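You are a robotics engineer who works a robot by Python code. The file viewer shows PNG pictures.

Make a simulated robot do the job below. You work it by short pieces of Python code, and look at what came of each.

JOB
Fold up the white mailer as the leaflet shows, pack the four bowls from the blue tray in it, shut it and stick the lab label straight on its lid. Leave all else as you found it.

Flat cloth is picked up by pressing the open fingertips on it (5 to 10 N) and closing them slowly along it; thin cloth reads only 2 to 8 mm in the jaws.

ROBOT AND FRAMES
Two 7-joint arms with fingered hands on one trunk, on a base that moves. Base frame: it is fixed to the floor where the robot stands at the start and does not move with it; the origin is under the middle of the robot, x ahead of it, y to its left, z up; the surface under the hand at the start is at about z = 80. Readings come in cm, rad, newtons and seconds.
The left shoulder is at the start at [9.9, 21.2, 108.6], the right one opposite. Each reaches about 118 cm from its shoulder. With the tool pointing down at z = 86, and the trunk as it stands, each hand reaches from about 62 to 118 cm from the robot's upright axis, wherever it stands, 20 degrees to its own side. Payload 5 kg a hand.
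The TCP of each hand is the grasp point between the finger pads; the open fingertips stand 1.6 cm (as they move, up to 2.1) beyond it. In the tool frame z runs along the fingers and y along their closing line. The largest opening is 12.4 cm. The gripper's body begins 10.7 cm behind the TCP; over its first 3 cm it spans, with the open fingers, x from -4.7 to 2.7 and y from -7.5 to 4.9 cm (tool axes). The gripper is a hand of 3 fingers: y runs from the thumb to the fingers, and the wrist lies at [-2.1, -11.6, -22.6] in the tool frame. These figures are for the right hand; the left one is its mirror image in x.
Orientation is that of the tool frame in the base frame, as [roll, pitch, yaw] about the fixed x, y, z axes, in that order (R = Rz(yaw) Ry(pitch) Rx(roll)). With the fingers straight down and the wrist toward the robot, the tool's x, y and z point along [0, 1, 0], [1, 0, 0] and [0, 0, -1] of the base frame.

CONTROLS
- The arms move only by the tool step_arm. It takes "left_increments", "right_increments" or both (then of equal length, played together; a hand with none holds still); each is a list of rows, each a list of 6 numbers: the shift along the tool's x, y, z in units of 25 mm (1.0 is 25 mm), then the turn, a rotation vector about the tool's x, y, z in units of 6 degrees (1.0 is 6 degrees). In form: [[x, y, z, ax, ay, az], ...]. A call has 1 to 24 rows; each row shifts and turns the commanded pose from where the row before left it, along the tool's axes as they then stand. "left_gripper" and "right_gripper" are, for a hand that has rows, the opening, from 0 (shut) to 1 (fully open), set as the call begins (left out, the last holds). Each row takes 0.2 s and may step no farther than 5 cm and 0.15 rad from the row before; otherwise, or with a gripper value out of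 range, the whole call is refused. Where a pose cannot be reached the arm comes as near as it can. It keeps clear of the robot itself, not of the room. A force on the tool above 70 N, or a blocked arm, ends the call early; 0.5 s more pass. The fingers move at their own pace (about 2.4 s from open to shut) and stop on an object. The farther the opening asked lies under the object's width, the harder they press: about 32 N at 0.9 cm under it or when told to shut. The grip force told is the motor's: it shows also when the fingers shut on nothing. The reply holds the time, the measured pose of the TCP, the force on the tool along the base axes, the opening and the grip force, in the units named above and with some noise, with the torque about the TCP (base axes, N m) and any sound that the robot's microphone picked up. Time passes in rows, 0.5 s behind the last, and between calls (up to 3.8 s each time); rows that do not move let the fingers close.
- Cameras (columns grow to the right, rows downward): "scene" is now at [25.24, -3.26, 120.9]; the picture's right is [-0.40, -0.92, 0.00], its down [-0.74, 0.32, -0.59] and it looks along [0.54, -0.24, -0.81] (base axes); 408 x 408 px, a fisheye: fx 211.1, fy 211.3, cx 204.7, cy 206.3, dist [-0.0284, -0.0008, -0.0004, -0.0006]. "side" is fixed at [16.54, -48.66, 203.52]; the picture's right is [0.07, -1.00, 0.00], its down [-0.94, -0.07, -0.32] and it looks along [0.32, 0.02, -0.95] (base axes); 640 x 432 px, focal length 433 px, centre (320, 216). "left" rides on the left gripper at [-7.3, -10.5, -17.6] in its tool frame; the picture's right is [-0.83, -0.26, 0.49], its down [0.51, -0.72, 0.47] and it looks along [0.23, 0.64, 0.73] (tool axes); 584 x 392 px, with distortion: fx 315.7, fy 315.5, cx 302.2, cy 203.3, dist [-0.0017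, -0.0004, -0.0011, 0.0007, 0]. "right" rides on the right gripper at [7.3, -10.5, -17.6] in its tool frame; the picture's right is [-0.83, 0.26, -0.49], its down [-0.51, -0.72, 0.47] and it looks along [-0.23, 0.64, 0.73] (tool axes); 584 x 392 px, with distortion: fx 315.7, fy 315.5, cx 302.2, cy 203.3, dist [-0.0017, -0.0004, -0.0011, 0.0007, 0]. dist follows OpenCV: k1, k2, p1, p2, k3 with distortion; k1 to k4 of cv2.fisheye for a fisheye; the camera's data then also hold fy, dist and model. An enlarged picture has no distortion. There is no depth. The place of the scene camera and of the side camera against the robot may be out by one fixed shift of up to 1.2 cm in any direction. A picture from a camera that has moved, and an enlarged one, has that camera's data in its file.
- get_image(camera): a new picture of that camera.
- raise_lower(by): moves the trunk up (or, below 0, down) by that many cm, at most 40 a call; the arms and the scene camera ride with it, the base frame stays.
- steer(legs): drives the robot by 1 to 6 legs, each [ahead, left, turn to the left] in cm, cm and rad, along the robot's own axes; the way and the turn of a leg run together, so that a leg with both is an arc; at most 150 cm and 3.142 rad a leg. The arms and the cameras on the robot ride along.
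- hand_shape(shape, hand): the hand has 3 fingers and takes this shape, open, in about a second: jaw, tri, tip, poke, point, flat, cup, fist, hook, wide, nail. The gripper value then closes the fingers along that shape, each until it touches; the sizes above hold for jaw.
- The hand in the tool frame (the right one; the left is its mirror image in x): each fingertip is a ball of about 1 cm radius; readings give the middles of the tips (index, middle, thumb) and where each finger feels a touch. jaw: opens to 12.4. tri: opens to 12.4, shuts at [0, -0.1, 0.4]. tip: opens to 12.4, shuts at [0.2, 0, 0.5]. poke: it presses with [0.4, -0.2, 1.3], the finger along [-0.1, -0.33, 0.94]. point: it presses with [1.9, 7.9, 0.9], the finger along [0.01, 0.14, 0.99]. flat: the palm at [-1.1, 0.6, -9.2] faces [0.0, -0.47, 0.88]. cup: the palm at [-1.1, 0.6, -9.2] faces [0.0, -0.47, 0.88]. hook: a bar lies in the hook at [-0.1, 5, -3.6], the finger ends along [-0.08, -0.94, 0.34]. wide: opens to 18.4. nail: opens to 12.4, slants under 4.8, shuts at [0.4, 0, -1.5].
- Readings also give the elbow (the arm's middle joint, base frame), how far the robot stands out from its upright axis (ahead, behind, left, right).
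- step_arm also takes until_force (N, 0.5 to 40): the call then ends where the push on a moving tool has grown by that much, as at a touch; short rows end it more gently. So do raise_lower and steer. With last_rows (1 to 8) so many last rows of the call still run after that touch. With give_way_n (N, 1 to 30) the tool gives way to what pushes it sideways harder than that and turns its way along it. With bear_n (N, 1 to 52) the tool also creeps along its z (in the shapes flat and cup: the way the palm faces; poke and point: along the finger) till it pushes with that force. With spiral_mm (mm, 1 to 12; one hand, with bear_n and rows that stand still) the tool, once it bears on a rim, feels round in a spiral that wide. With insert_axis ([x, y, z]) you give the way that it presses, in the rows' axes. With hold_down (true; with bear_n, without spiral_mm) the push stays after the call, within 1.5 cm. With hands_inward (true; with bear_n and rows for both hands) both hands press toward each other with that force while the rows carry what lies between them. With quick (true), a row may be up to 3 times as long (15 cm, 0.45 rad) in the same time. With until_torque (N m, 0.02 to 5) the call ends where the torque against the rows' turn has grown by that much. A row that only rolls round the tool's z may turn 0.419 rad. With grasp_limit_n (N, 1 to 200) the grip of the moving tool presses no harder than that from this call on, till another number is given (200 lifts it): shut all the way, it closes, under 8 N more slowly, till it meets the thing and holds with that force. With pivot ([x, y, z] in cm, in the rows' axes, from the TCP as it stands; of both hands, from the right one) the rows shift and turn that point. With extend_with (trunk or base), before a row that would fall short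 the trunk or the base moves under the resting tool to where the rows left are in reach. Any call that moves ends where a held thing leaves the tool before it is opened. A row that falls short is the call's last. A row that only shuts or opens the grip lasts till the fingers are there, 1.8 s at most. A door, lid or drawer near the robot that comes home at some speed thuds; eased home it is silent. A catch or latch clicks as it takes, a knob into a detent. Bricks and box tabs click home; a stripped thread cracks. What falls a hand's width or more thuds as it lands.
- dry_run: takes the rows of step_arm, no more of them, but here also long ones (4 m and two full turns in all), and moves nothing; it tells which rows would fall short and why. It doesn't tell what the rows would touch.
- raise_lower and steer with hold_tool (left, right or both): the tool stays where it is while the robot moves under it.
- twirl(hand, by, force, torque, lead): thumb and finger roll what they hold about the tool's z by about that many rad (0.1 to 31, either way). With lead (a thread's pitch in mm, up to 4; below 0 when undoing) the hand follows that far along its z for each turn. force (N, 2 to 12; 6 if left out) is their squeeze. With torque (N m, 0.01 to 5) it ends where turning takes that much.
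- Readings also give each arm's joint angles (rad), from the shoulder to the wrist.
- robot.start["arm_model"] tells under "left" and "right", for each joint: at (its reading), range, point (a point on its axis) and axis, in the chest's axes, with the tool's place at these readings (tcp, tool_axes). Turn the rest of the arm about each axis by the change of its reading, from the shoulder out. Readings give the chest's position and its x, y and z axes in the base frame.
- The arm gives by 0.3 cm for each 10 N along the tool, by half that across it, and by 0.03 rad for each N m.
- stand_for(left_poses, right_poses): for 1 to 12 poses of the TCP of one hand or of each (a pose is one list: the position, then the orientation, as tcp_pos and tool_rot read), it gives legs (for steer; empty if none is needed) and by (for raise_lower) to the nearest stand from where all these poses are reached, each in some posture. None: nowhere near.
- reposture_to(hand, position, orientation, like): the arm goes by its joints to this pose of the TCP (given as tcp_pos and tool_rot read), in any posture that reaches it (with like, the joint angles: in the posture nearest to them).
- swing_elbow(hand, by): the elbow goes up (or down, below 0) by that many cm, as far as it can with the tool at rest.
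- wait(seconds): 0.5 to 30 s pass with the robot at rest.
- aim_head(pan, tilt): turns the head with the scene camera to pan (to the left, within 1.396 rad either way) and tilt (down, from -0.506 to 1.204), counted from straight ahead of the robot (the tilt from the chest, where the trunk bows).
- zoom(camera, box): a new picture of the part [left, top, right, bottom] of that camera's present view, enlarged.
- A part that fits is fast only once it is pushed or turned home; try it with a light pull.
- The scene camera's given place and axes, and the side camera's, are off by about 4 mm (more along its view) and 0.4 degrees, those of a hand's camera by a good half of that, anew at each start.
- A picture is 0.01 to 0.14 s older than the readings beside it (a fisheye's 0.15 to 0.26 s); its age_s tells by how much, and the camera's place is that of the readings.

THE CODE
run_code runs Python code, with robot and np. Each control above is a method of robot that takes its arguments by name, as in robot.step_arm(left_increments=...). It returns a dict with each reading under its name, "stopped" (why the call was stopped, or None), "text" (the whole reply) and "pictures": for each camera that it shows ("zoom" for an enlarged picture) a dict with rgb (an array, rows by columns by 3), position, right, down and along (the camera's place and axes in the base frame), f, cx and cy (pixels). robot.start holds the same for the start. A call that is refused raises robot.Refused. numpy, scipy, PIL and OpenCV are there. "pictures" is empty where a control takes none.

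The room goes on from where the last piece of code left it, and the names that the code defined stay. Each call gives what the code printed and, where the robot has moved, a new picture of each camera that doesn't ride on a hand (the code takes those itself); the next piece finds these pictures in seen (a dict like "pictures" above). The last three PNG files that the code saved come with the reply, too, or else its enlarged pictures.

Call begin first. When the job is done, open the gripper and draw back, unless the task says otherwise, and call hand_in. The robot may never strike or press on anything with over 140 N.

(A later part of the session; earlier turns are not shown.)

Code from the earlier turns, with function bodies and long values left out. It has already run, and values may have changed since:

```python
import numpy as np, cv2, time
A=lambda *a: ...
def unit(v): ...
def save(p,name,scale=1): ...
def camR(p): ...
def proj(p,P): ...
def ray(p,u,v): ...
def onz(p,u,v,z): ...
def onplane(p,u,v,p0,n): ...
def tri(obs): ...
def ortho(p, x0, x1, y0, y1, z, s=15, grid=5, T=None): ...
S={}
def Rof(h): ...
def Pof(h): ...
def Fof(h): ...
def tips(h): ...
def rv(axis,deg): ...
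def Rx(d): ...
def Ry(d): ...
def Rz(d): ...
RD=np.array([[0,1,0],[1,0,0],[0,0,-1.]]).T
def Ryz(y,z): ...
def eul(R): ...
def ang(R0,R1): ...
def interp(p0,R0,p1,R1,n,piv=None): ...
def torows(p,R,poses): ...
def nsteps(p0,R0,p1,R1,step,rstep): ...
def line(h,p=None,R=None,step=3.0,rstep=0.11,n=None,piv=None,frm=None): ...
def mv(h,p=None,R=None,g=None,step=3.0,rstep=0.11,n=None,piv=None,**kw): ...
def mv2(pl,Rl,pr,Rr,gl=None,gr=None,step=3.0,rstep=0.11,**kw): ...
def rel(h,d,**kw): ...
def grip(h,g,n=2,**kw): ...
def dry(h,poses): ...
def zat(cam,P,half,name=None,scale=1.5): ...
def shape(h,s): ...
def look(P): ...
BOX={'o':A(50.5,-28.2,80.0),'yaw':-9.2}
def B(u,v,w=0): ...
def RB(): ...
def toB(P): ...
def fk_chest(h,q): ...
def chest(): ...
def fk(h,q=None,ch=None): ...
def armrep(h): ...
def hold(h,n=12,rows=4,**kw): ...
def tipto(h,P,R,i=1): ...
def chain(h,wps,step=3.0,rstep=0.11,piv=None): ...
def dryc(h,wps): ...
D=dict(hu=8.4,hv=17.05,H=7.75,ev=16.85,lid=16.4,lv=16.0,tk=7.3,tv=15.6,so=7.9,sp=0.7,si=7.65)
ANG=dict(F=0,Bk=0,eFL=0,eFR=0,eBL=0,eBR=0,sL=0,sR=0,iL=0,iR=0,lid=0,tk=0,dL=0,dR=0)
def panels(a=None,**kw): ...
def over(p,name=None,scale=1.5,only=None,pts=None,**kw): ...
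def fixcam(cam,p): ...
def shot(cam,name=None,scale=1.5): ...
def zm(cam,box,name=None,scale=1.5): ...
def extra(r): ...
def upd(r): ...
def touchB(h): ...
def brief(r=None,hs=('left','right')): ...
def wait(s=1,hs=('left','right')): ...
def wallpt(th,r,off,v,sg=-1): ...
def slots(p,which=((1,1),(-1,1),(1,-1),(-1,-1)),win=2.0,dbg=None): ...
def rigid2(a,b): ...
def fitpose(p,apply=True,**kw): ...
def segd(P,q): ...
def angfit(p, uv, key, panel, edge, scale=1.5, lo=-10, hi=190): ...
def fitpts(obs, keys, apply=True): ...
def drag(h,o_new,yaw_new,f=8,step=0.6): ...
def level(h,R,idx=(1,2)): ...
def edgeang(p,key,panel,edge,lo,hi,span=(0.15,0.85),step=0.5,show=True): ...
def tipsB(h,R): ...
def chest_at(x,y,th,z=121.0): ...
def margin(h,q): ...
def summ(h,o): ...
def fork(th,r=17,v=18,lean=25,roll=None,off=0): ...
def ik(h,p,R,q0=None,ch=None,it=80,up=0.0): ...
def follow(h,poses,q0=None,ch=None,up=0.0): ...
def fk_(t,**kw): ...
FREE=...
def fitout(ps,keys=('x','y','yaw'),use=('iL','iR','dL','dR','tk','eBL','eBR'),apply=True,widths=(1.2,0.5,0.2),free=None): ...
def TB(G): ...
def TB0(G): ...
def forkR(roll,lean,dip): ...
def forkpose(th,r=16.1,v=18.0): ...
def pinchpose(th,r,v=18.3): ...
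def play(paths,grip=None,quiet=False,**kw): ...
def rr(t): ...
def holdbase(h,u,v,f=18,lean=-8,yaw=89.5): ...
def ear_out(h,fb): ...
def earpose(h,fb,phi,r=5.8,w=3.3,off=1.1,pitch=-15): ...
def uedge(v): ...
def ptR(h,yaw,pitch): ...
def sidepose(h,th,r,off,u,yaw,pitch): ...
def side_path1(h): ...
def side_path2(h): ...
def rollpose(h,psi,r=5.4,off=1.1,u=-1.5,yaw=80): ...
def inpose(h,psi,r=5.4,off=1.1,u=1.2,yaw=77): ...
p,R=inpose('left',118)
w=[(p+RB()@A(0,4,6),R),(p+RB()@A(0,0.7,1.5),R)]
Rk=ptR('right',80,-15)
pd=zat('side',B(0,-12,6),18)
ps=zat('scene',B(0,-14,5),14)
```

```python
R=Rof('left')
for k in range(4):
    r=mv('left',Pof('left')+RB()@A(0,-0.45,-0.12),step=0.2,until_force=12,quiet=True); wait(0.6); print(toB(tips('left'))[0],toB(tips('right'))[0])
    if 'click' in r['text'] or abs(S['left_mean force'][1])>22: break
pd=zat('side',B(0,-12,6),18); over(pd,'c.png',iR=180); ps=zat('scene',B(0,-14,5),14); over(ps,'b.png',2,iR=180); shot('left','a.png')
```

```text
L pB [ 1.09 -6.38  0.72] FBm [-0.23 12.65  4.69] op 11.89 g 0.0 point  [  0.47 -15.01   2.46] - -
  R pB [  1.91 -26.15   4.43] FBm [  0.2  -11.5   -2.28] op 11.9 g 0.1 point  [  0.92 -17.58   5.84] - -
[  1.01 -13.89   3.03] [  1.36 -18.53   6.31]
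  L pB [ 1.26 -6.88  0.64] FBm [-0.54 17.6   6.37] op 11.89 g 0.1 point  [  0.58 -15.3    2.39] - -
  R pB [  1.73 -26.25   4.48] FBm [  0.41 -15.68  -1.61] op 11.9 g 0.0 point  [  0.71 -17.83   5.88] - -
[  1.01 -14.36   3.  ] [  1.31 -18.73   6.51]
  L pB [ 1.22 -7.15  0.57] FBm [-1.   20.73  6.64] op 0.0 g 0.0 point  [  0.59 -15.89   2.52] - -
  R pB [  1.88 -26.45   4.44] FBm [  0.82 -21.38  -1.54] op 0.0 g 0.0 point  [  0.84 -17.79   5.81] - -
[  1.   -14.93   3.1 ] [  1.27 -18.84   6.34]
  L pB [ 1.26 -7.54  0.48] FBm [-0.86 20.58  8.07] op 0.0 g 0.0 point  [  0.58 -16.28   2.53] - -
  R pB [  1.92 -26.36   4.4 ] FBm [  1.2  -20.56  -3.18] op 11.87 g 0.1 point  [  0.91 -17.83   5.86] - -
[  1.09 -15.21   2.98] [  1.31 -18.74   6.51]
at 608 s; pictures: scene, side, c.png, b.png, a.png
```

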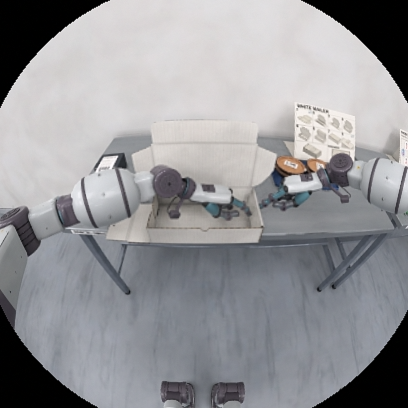

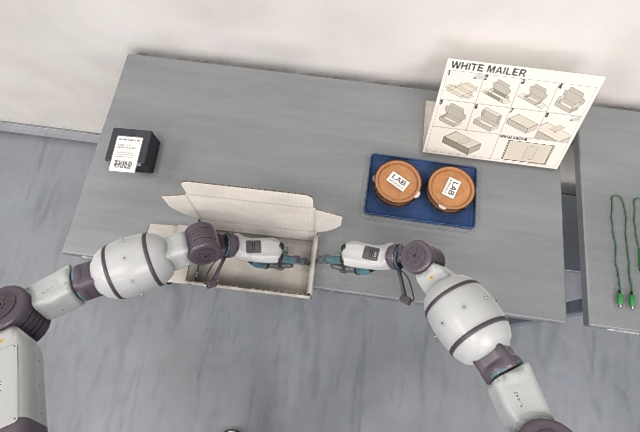

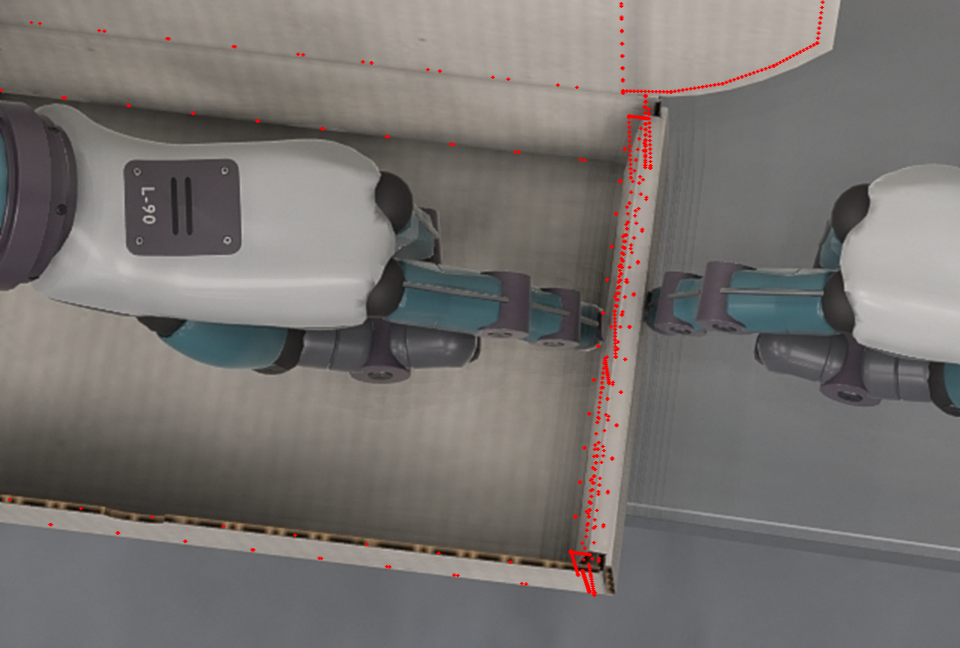

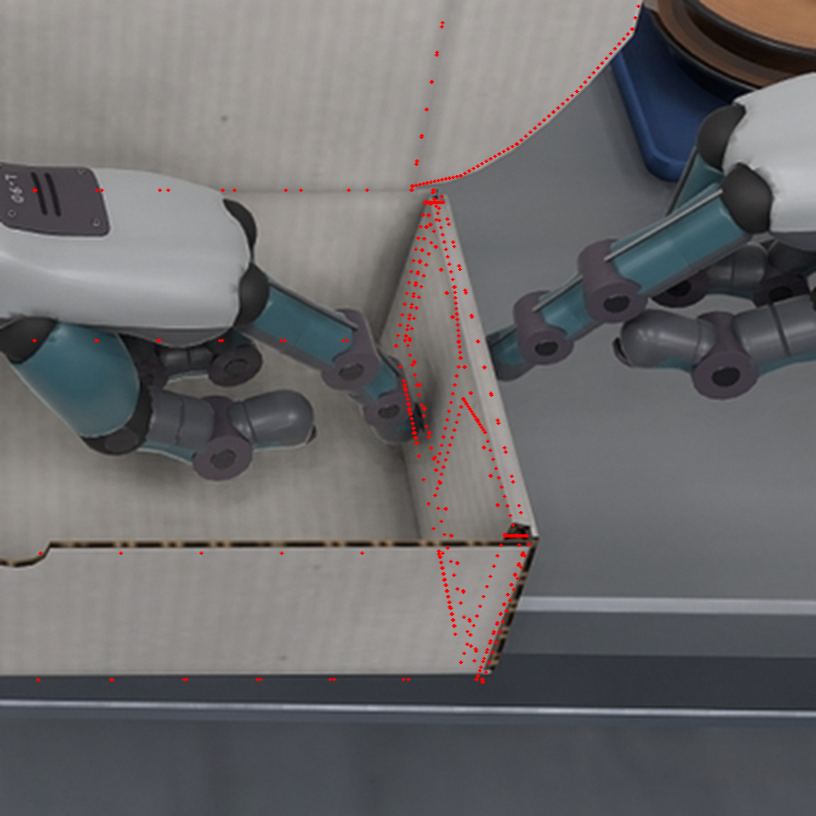

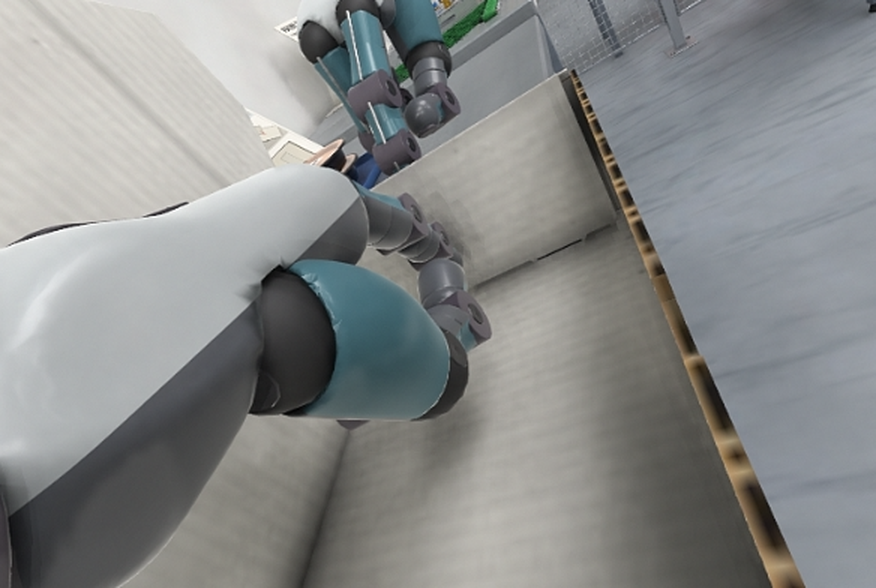

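```python
for k in range(3):
    r=mv('left',Pof('left')+RB()@A(0,-0.35,-0.05),step=0.18,until_force=10,quiet=True); t=r['text']; r=wait(0.6); t+=r['text']; print(toB(tips('left'))[0],toB(tips('right'))[0])
    if 'click' in t or abs(S['left_mean force'][1])>27: break
pd=zat('side',B(0,-12,6),18); over(pd,'c.png',iR=180); ps=zat('scene',B(0,-14,5),14); over(ps,'b.png',2,iR=180); shot('left','a.png')
```

```text
> heard: click, click
  L pB [ 1.25 -8.22  0.22] FBm [-0.66 15.34  5.09] op 11.88 g 0.1 point  [  0.64 -16.93   2.15] - -
  R pB [  1.75 -26.25   4.49] FBm [  0.7  -17.03  -2.34] op 0.01 g 0.0 point  [  0.63 -17.65   5.91] - -
[  1.   -15.78   2.61] [  1.21 -18.62   6.59]
at 610 s; pictures: scene, side, c.png, b.png, a.png
```

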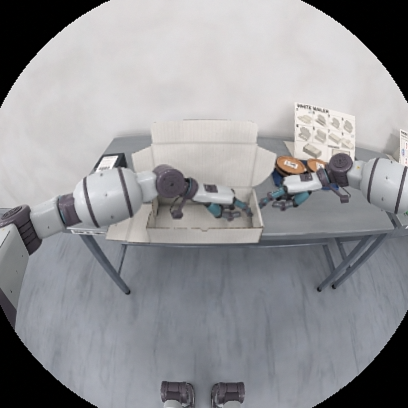

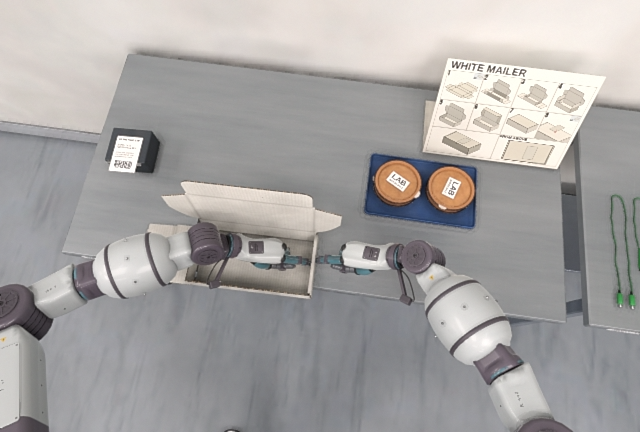

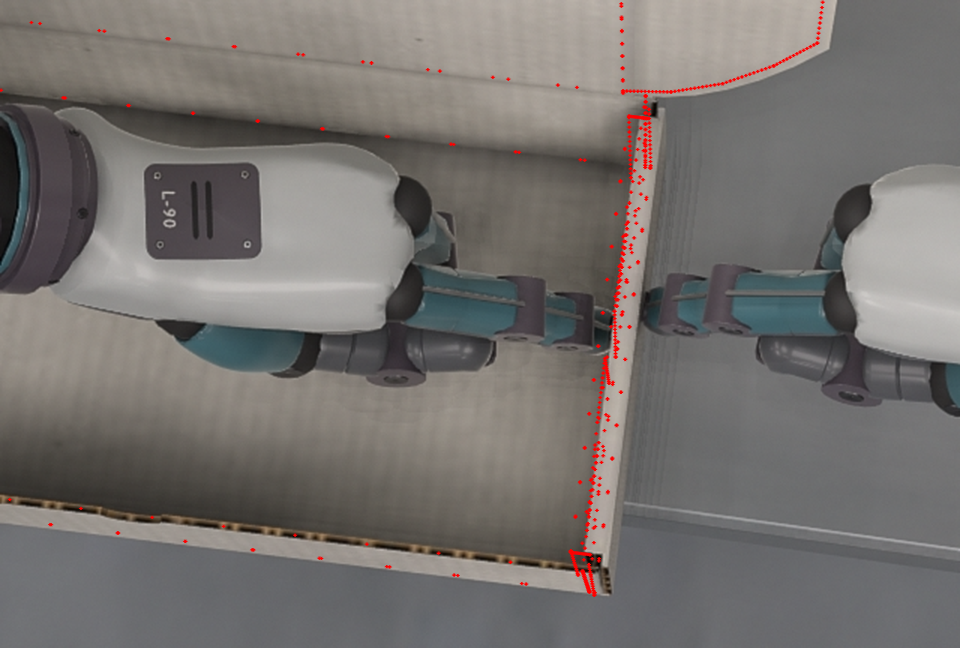

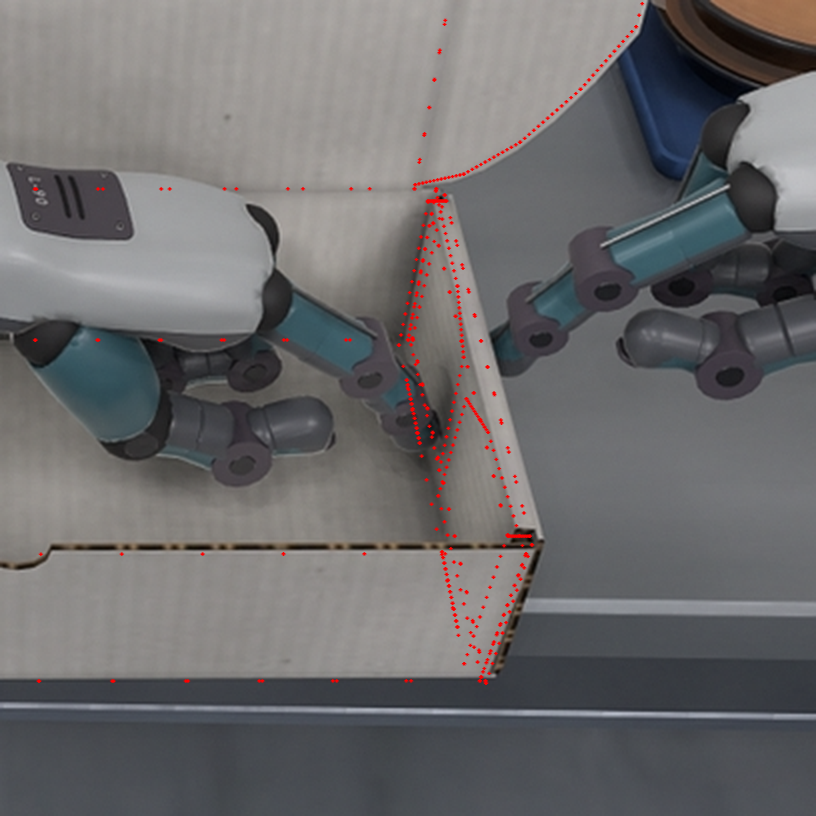

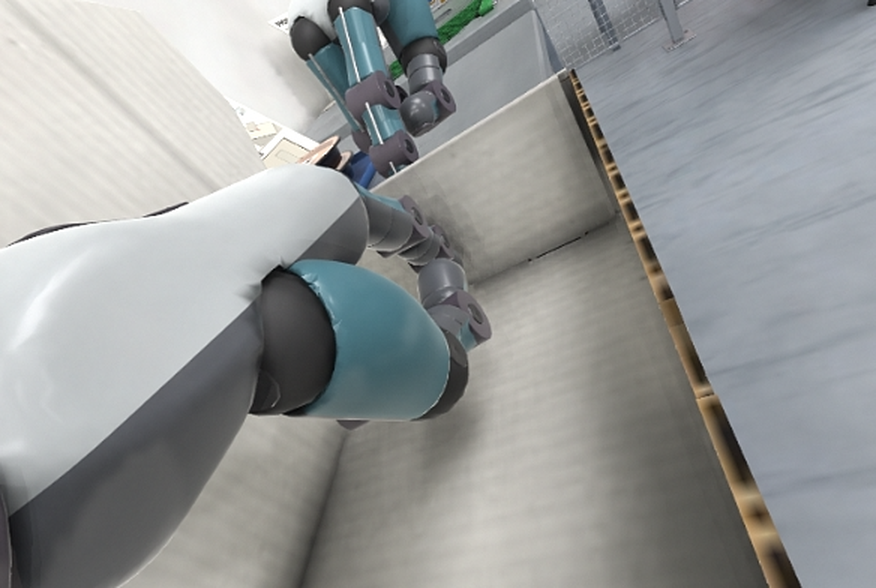

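```python
ANG['iR']=180; ANG['sR']=90
mv2(Pof('left')+RB()@A(0,2.5,0.3),None,Pof('right')+RB()@A(0,-2,0),None,step=0.4,quiet=True)
mv2(Pof('left')+RB()@A(-2,4,12),None,Pof('right')+RB()@A(-1,-3,11),None,quiet=True)
mv('left',tipto('left',B(-12,31,12),ptR('left',35,-25),0),ptR('left',35,-25),quiet=True)
shape('right','tip'); grip('right',1,n=1)
pd=zat('side',B(4,0,5),36); ps=zat('scene',B(4,0,8),34); 
FREE['F']=[2]; 
fitout([pd,ps],keys=('x','y','yaw'),use=('iL','dL','dR'),widths=(1.0,0.5,0.2)); fitpose(pd,which=((1,1),(-1,1)),apply=False)
over(pd,'a.png'); over(ps,'b.png',2.2); zat('side',B(0,-16,5),12,'c.png')
print('edge u',uedge(-31),uedge(31))
```

```text
L pB [-16.45  36.6    8.64] FBm [-0.14  0.07  0.3 ] op 11.88 g 0.1 point  
  R pB [  0.91 -30.58  15.4 ] FBm [-0.01 -0.32 -0.54] op 11.62 g 0.0 tip  
fit score 59 [ 41.59 -27.9   80.2 ] yaw -3.06 {}
slots found [((4.42, 16.47), (np.float64(4.647048558421853), np.float64(16.503801213960546)))]
edge u -4.619249112325599 -4.065349889401417
at 620 s; pictures: scene, side, a.png, b.png, c.png
```

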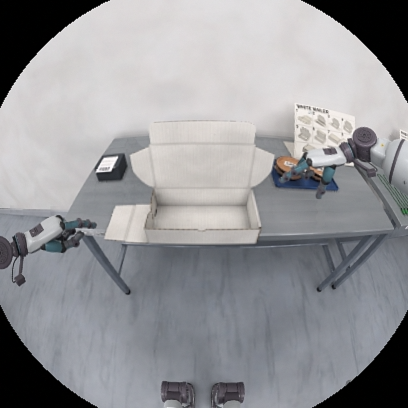

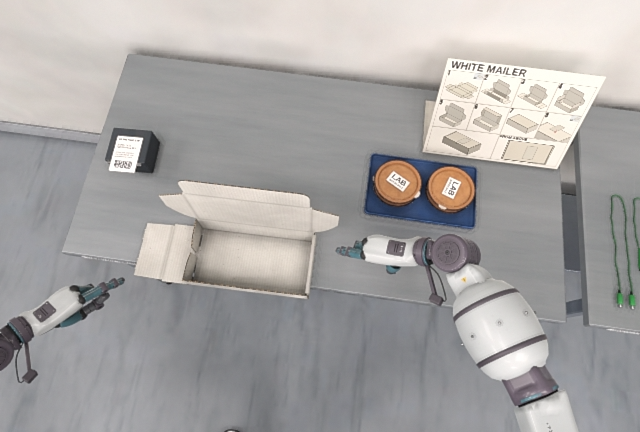

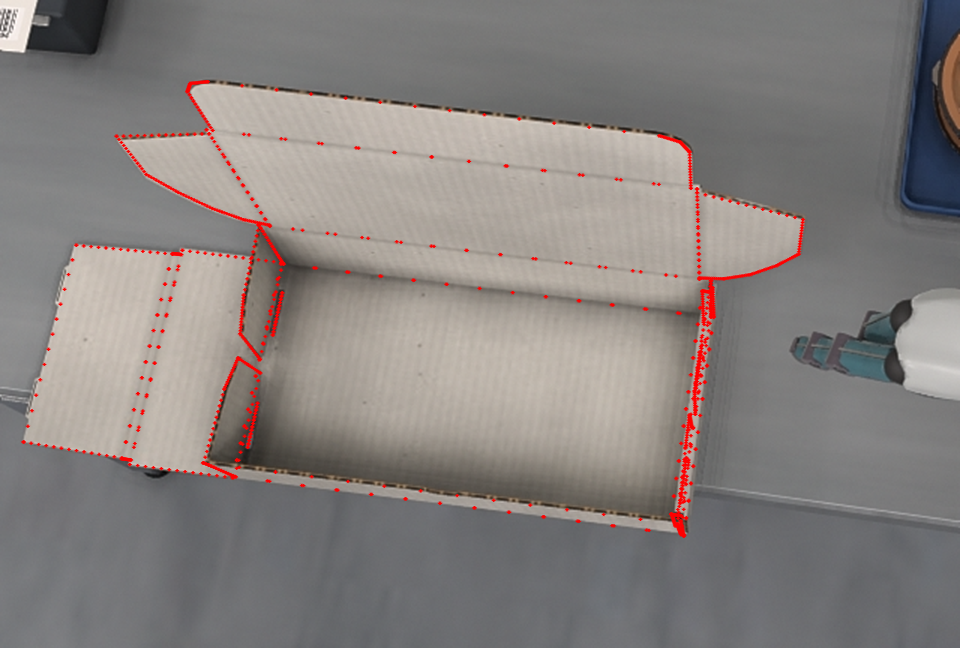

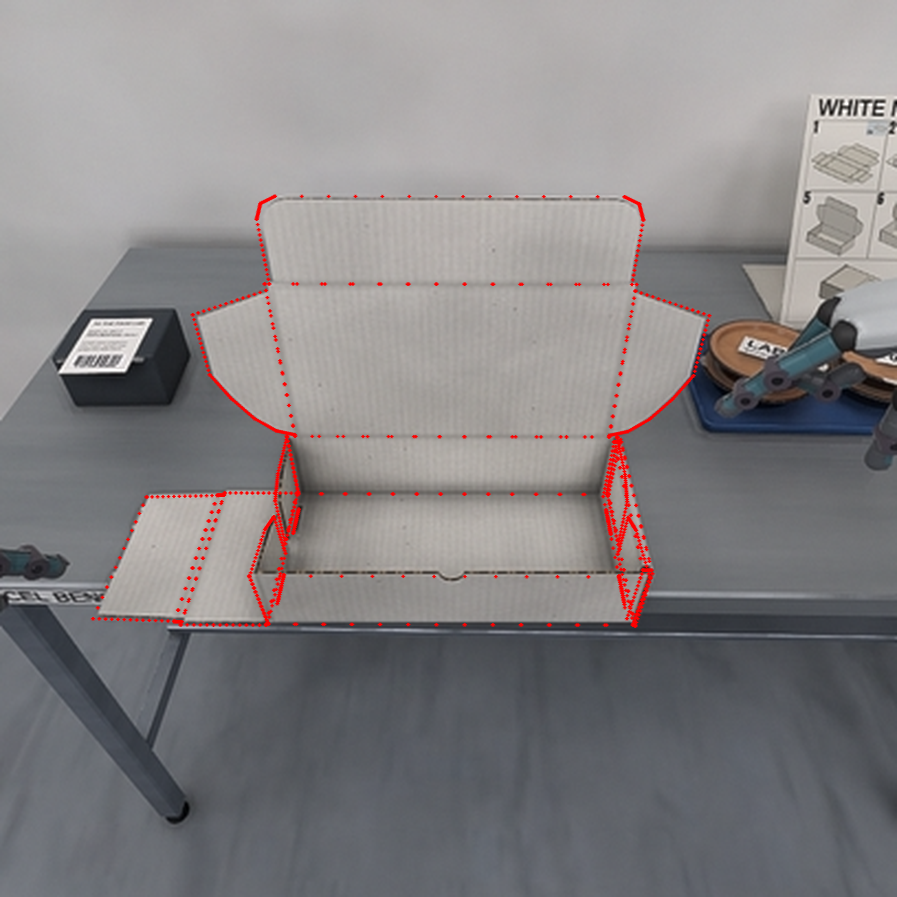

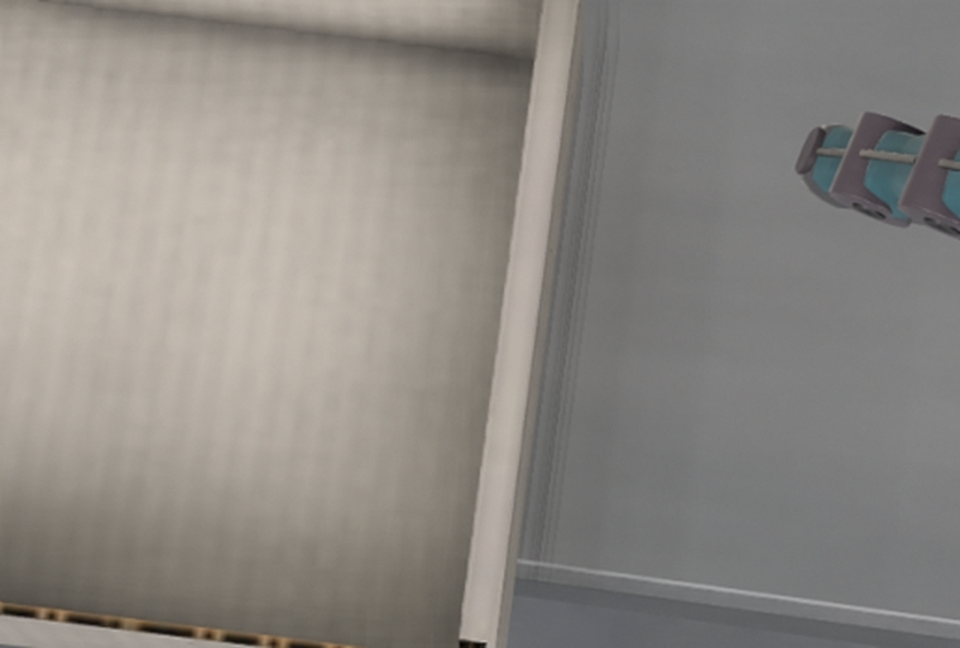

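```python
ANG['F']=89
mv('right',B(-1.5,-3.5,15),RB()@Ry(-8)@Rz(89.5)@RD,quiet=True)
holdbase('right',0.5,-3.5)
h='left'
def side_path1(h): return [sidepose(h,th,12.8,off,u,yaw,pit) for th,off,u,yaw,pit in [(0,2.2,-6.7,20,-37),(6,2.2,-6.7,20,-37),(12,2.1,-6.7,20,-37),(18,2.1,-6.5,21,-37),(24,2.2,-6.2,23,-37),(30,2.2,-5.8,26,-36),(36,2.1,-5.5,30,-35),(42,2.0,-5.2,35,-33)]]
w=[(tipto(h,B(-14,31,8),ptR(h,20,-30),0),ptR(h,20,-30)),sidepose(h,0,12.8,3,-12,20,-37)]
print(dryc(h,w)); print(dry(h,w+side_path1(h)+side_path2(h)))
play({h:chain(h,w)}); armrep(h)
mv(h,*sidepose(h,0,12.8,2.9,-6.7,20,-37),step=0.6,until_force=3)
play({h:side_path1(h)},until_force=6); wait(0.6,(h,))
ANG['sL']=38; ANG['iL']=10
pd=zat('side',B(0,22,5),22); over(pd,'a.png'); ps=zat('scene',B(0,22,5),22); over(ps,'b.png',2)
```

```text
> stopped in row 8 (right hand): the force on the tool changed by as much as was asked; the commanded pose now lies on the row's line, as far along as the tool got
  L pB [-16.59  36.24   8.64] FBm [ 0.16 -0.1   0.02] op 11.88 g 0.1 point  
  R pB [ 0.49 -3.24  1.11] FBm [-2.46  0.02 14.39] op 11.54 g 0.0 tip hold [0.42 4.42 0.03] - [  0.4  -10.82   0.02]
every row is in reach
left fingertips at the last pose, as now bent (base frame): [[31.4, 2.5, 77.2], [22.5, 9.7, 77.6], [26.5, 4.0, 77.3]]
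left hand would fall short: row 11 (row 11: the arm can't take that pose from this posture; short by 0.6 cm and 0.035 rad; another posture of the arm reaches the last pose; with extend_with the robot looks for a place from which the rows are in reach)
left fingertips at the last pose, as now bent (base frame): [[40.4, -11.1, 93.5], [41.8, -0.5, 97.6], [39.1, -6.5, 95.4]]
  L pB [-16.92  33.65  -7.75] FB [-0.4   0.08 -0.3 ] op 11.88 g 0.1 point  
  R pB [ 0.59 -3.03  1.37] FB [ 0.71  1.74 19.1 ] op 10.82 g 0.1 tip hold [0.36 4.14 0.16] - [  0.35 -11.05   0.14]
left q [ 1.1   1.52 -1.6   2.19  1.86  0.71 -0.75] elbow [-11.45  43.1  115.1 ] wrist [ 6.38 17.52 83.62] fk err [-0.01  0.02  0.03]
  L pB [-11.89  33.72  -7.5 ] FB [ 0.29  0.22 -0.5 ] op 11.88 g 0.0 point  
  R pB [ 0.59 -3.2   1.34] FB [ 1.94  1.11 19.6 ] op 10.55 g 0.1 tip hold [0.31 4.02 0.08] - [  0.02 -11.04   0.08]
  L pB [-9.47 33.05  2.95] FB [ 0.15  1.01 -0.8 ] op 11.88 g 0.0 point  [-7.55 28.76 10.65] - -
  R pB [ 0.6  -3.2   1.34] FB [ 1.44  1.08 19.7 ] op 10.53 g 0.1 tip hold [0.36 4.04 0.03] - [  0.05 -11.08   0.06]
  L pB [-9.46 33.04  2.94] FBm [ 0.02  0.69 -0.71] op 0.01 g 0.0 point  [-7.56 28.73 10.67] - -
at 642 s; pictures: scene, side, a.png, b.png
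```

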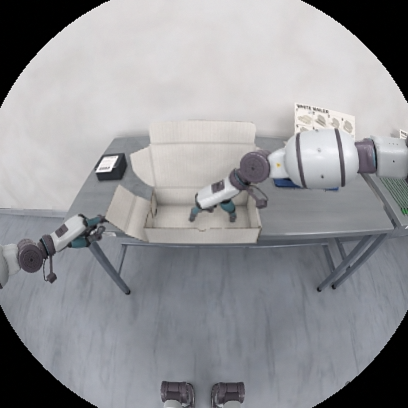

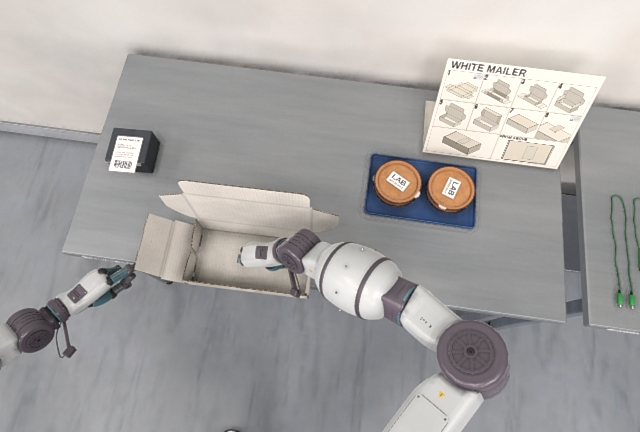

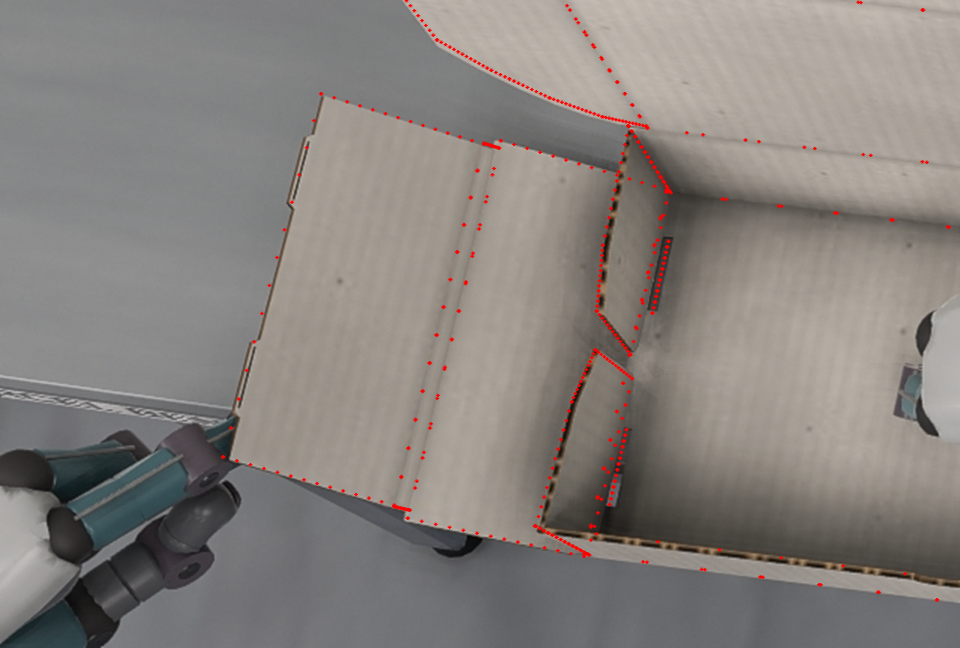

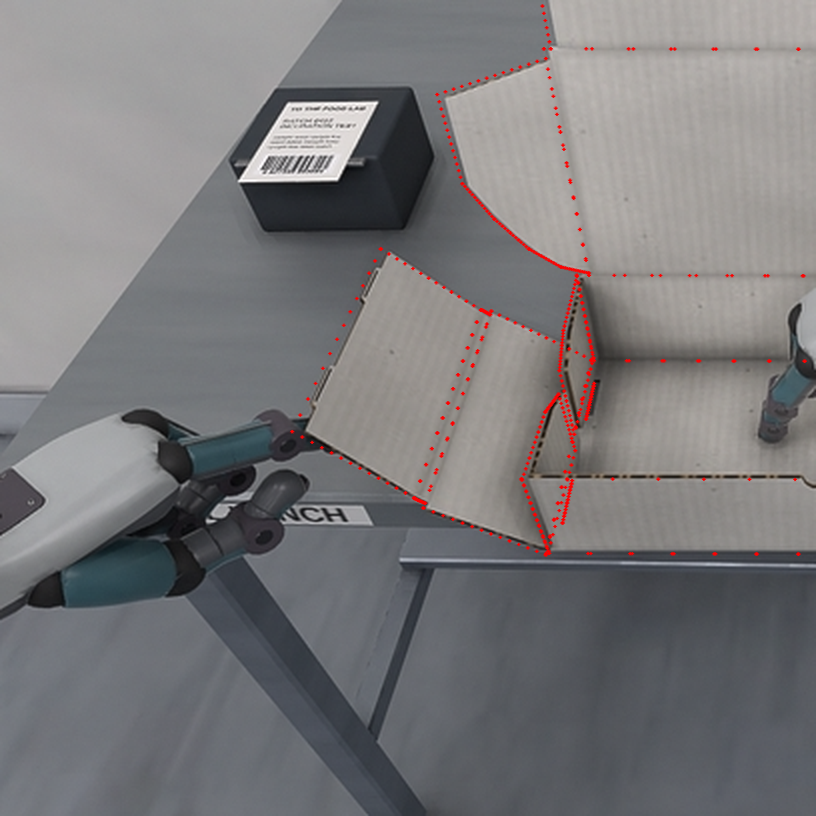

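```python
print(dry(h,side_path2(h)))
r=play({h:side_path2(h)},until_force=6); armrep(h)
ANG['sL']=90; ANG['iL']=20
over(shot('right'),'c.png')
if not r['stopped']:
    path=[rollpose(h,t,r=np.interp(t,[20,120],[4.8,5.3]),u=np.interp(t,[20,120],[-2.2,-4.0])) for t in np.arange(24,121,8)]
    print(dry(h,path))
    play({h:path[:6]},until_force=8); play({h:path[6:]},until_force=8); wait(0.6,(h,))
    ANG['iL']=117
pd=zat('side',B(0,15,8),18); over(pd,'a.png'); ps=zat('scene',B(0,15,6),14); over(ps,'b.png',2)
```

```text
every row is in reach
left fingertips at the last pose, as now bent (base frame): [[40.2, -11.1, 93.5], [41.7, -0.5, 97.6], [39.0, -6.4, 95.4]]
  L pB [-2.19 24.31 10.98] FB [-0.76  1.16 -0.3 ] op 0.01 g 0.1 point  [-2.83 15.64 12.7 ] - -
  R pB [ 0.55 -3.18  1.37] FB [ 0.4  -0.08 17.6 ] op 10.37 g 0.1 tip hold [ 0.36  3.77 -0.03] - [  0.14 -11.07   0.08]
left q [-0.28  2.42  0.12  1.85  0.56  0.69  0.89] elbow [ 12.94  25.38 142.63] wrist [ 39.98  14.21 109.34] fk err [ 0.04  0.03 -0.1 ]
every row is in reach
left fingertips at the last pose, as now bent (base frame): [[38.3, -16.3, 86.9], [40.7, -8.7, 95.2], [37.5, -13.0, 90.7]]
  L pB [-2.27 20.59 10.72] FB [0.37 0.62 2.4 ] op 0.01 g 0.1 point  [-3.2  11.63 11.46] - -
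  R pB [ 0.55 -3.17  1.38] FB [ 0.83  1.25 18.1 ] op 10.38 g 0.0 tip hold [0.2  3.87 0.05] - [  0.01 -11.1    0.06]
  L pB [-3.36 19.04  7.95] FB [0.17 0.61 2.7 ] op 11.9 g 0.1 point  [-3.89 11.72  5.82] - -
  R pB [ 0.56 -3.17  1.39] FB [-0.07  1.4  18.5 ] op 10.52 g 0.1 tip hold [0.36 3.76 0.03] - [  0.07 -11.     0.07]
  L pB [-3.39 19.04  7.95] FBm [0.35 0.3  2.18] op 0.0 g 0.1 point  [-3.87 11.59  5.81] - -
at 659 s; pictures: scene, side, c.png, a.png, b.png
```

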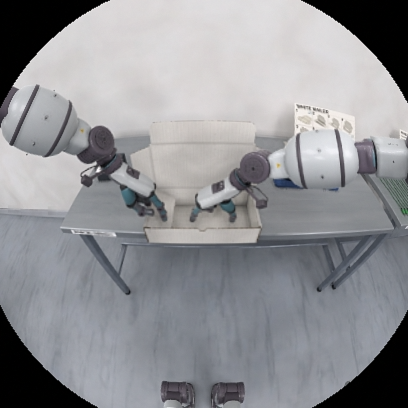

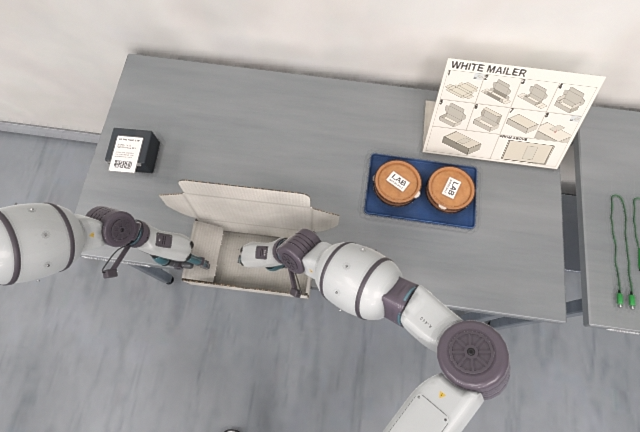

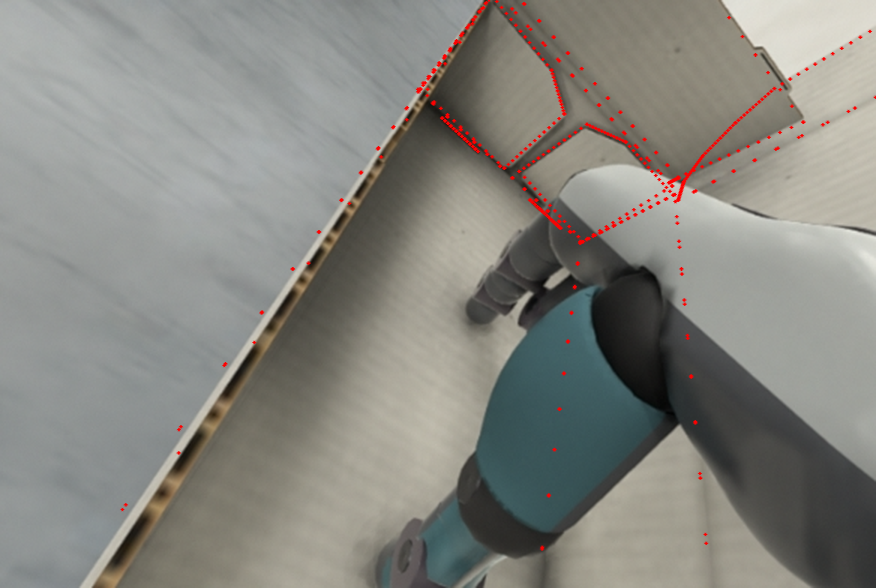

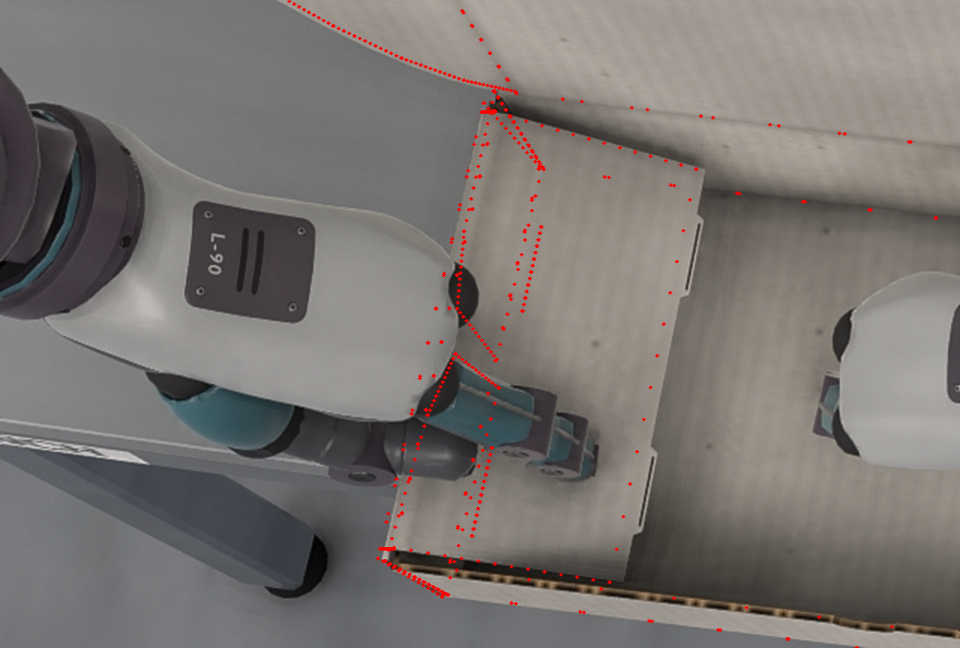

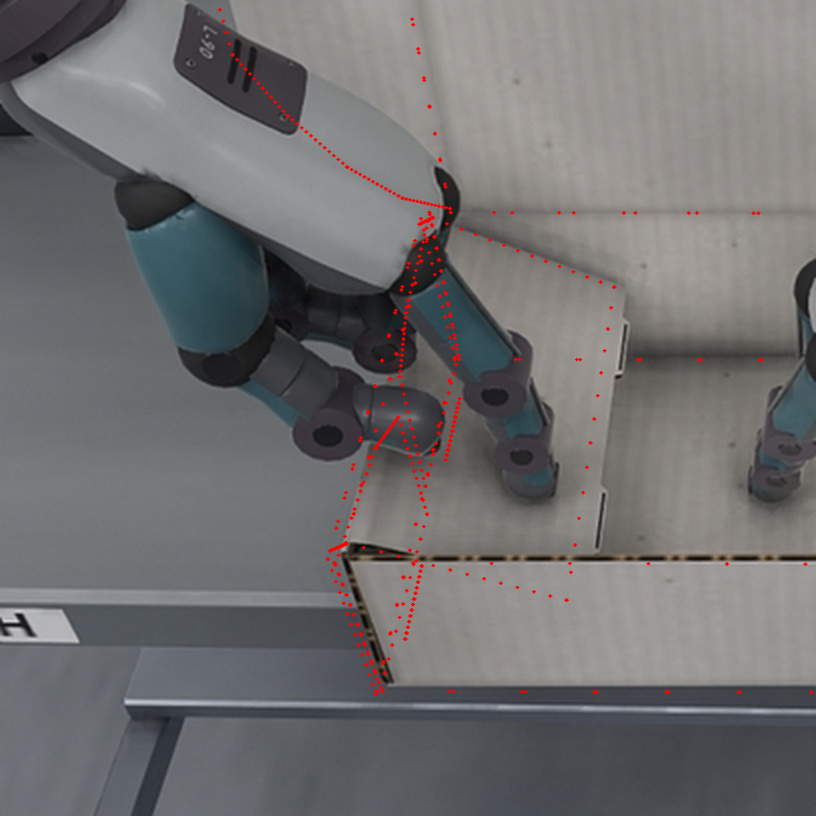

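```python
mv('right',Pof('right')+[0,0,2],step=0.6,quiet=True)
mv('right',B(-1.5,-8,15),ptR('right',78,0),quiet=True); shape('right','point'); print(S['right_fingertips'])
p,R=inpose('right',118)
w=[(p+RB()@A(0,-4,6),R),(p+RB()@A(0,-0.7,1.5),R)]
print(dryc('right',w)); play({'right':chain('right',w,step=2)},quiet=True)
mv('right',*inpose('right',125,r=5.2),step=0.4,until_force=4)
Rk=ptR('left',80,-15)
w=[(Pof('left')+RB()@A(0,1.5,5),Rof('left')),(tipto('left',B(0,22,12),Rk,0),Rk),(tipto('left',B(1,21,6.5),Rk,0),Rk)]
print(dryc('left',w))
play({'left':chain('left',w,step=1.5)},quiet=True)
pd=zat('side',B(0,10,8),22); over(pd,'a.png')
mv('left',tipto('left',B(1,18.4,6.5),Rk,0),Rk,step=0.4,until_force=4); wait(0.6); armrep('left')
pd=zat('side',B(0,10,8),22); over(pd,'c.png'); ps=zat('scene',B(0,12,6),16); over(ps,'b.png',2)
```

```text
[[1.83, 7.78, 0.03], [-1.4, -0.96, -6.35], [2.43, 4.09, -3.15]]
every row is in reach
right fingertips at the last pose, as now bent (base frame): [[43.2, -17.5, 88.2], [43.7, -27.3, 93.8], [41.6, -21.2, 91.2]]
  L pB [-3.29 19.25  7.71] FB [-0.5   0.07 -0.2 ] op 0.03 g 0.1 point  
  R pB [1.18 4.02 5.58] FB [ 0.15 -0.99  1.6 ] op 0.01 g 0.1 point  [ 0.51 12.84  5.8 ] - -
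every row is in reach
left fingertips at the last pose, as now bent (base frame): [[43.6, -7.0, 86.8], [45.7, 3.3, 91.4], [42.6, -2.4, 89.0]]
  L pB [ 1.83 26.01  4.77] FB [-0.08  3.4   0.9 ] op 11.91 g 0.1 point  [ 0.7  17.67  5.98] - -
  R pB [1.16 4.02 5.57] FB [-0.55 -2.83  2.3 ] op 0.01 g 0.0 point  [ 0.52 12.75  5.78] - -
  L pB [ 1.91 25.99  4.57] FBm [-0.1   2.6  -0.56] op 0.02 g 0.0 point  [ 0.75 17.28  5.91] - -
  R pB [1.17 4.02 5.56] FBm [ 0.41 -1.69  1.57] op 11.88 g 0.1 point  [ 0.5  12.89  5.92] - -
left q [-0.74  2.11  0.79  1.68 -0.31  0.7   1.5 ] elbow [ 11.38  34.13 125.53] wrist [ 44.96  15.2  103.68] fk err [0.05 0.06 0.15]
at 677 s; pictures: scene, side, a.png, c.png, b.png
```

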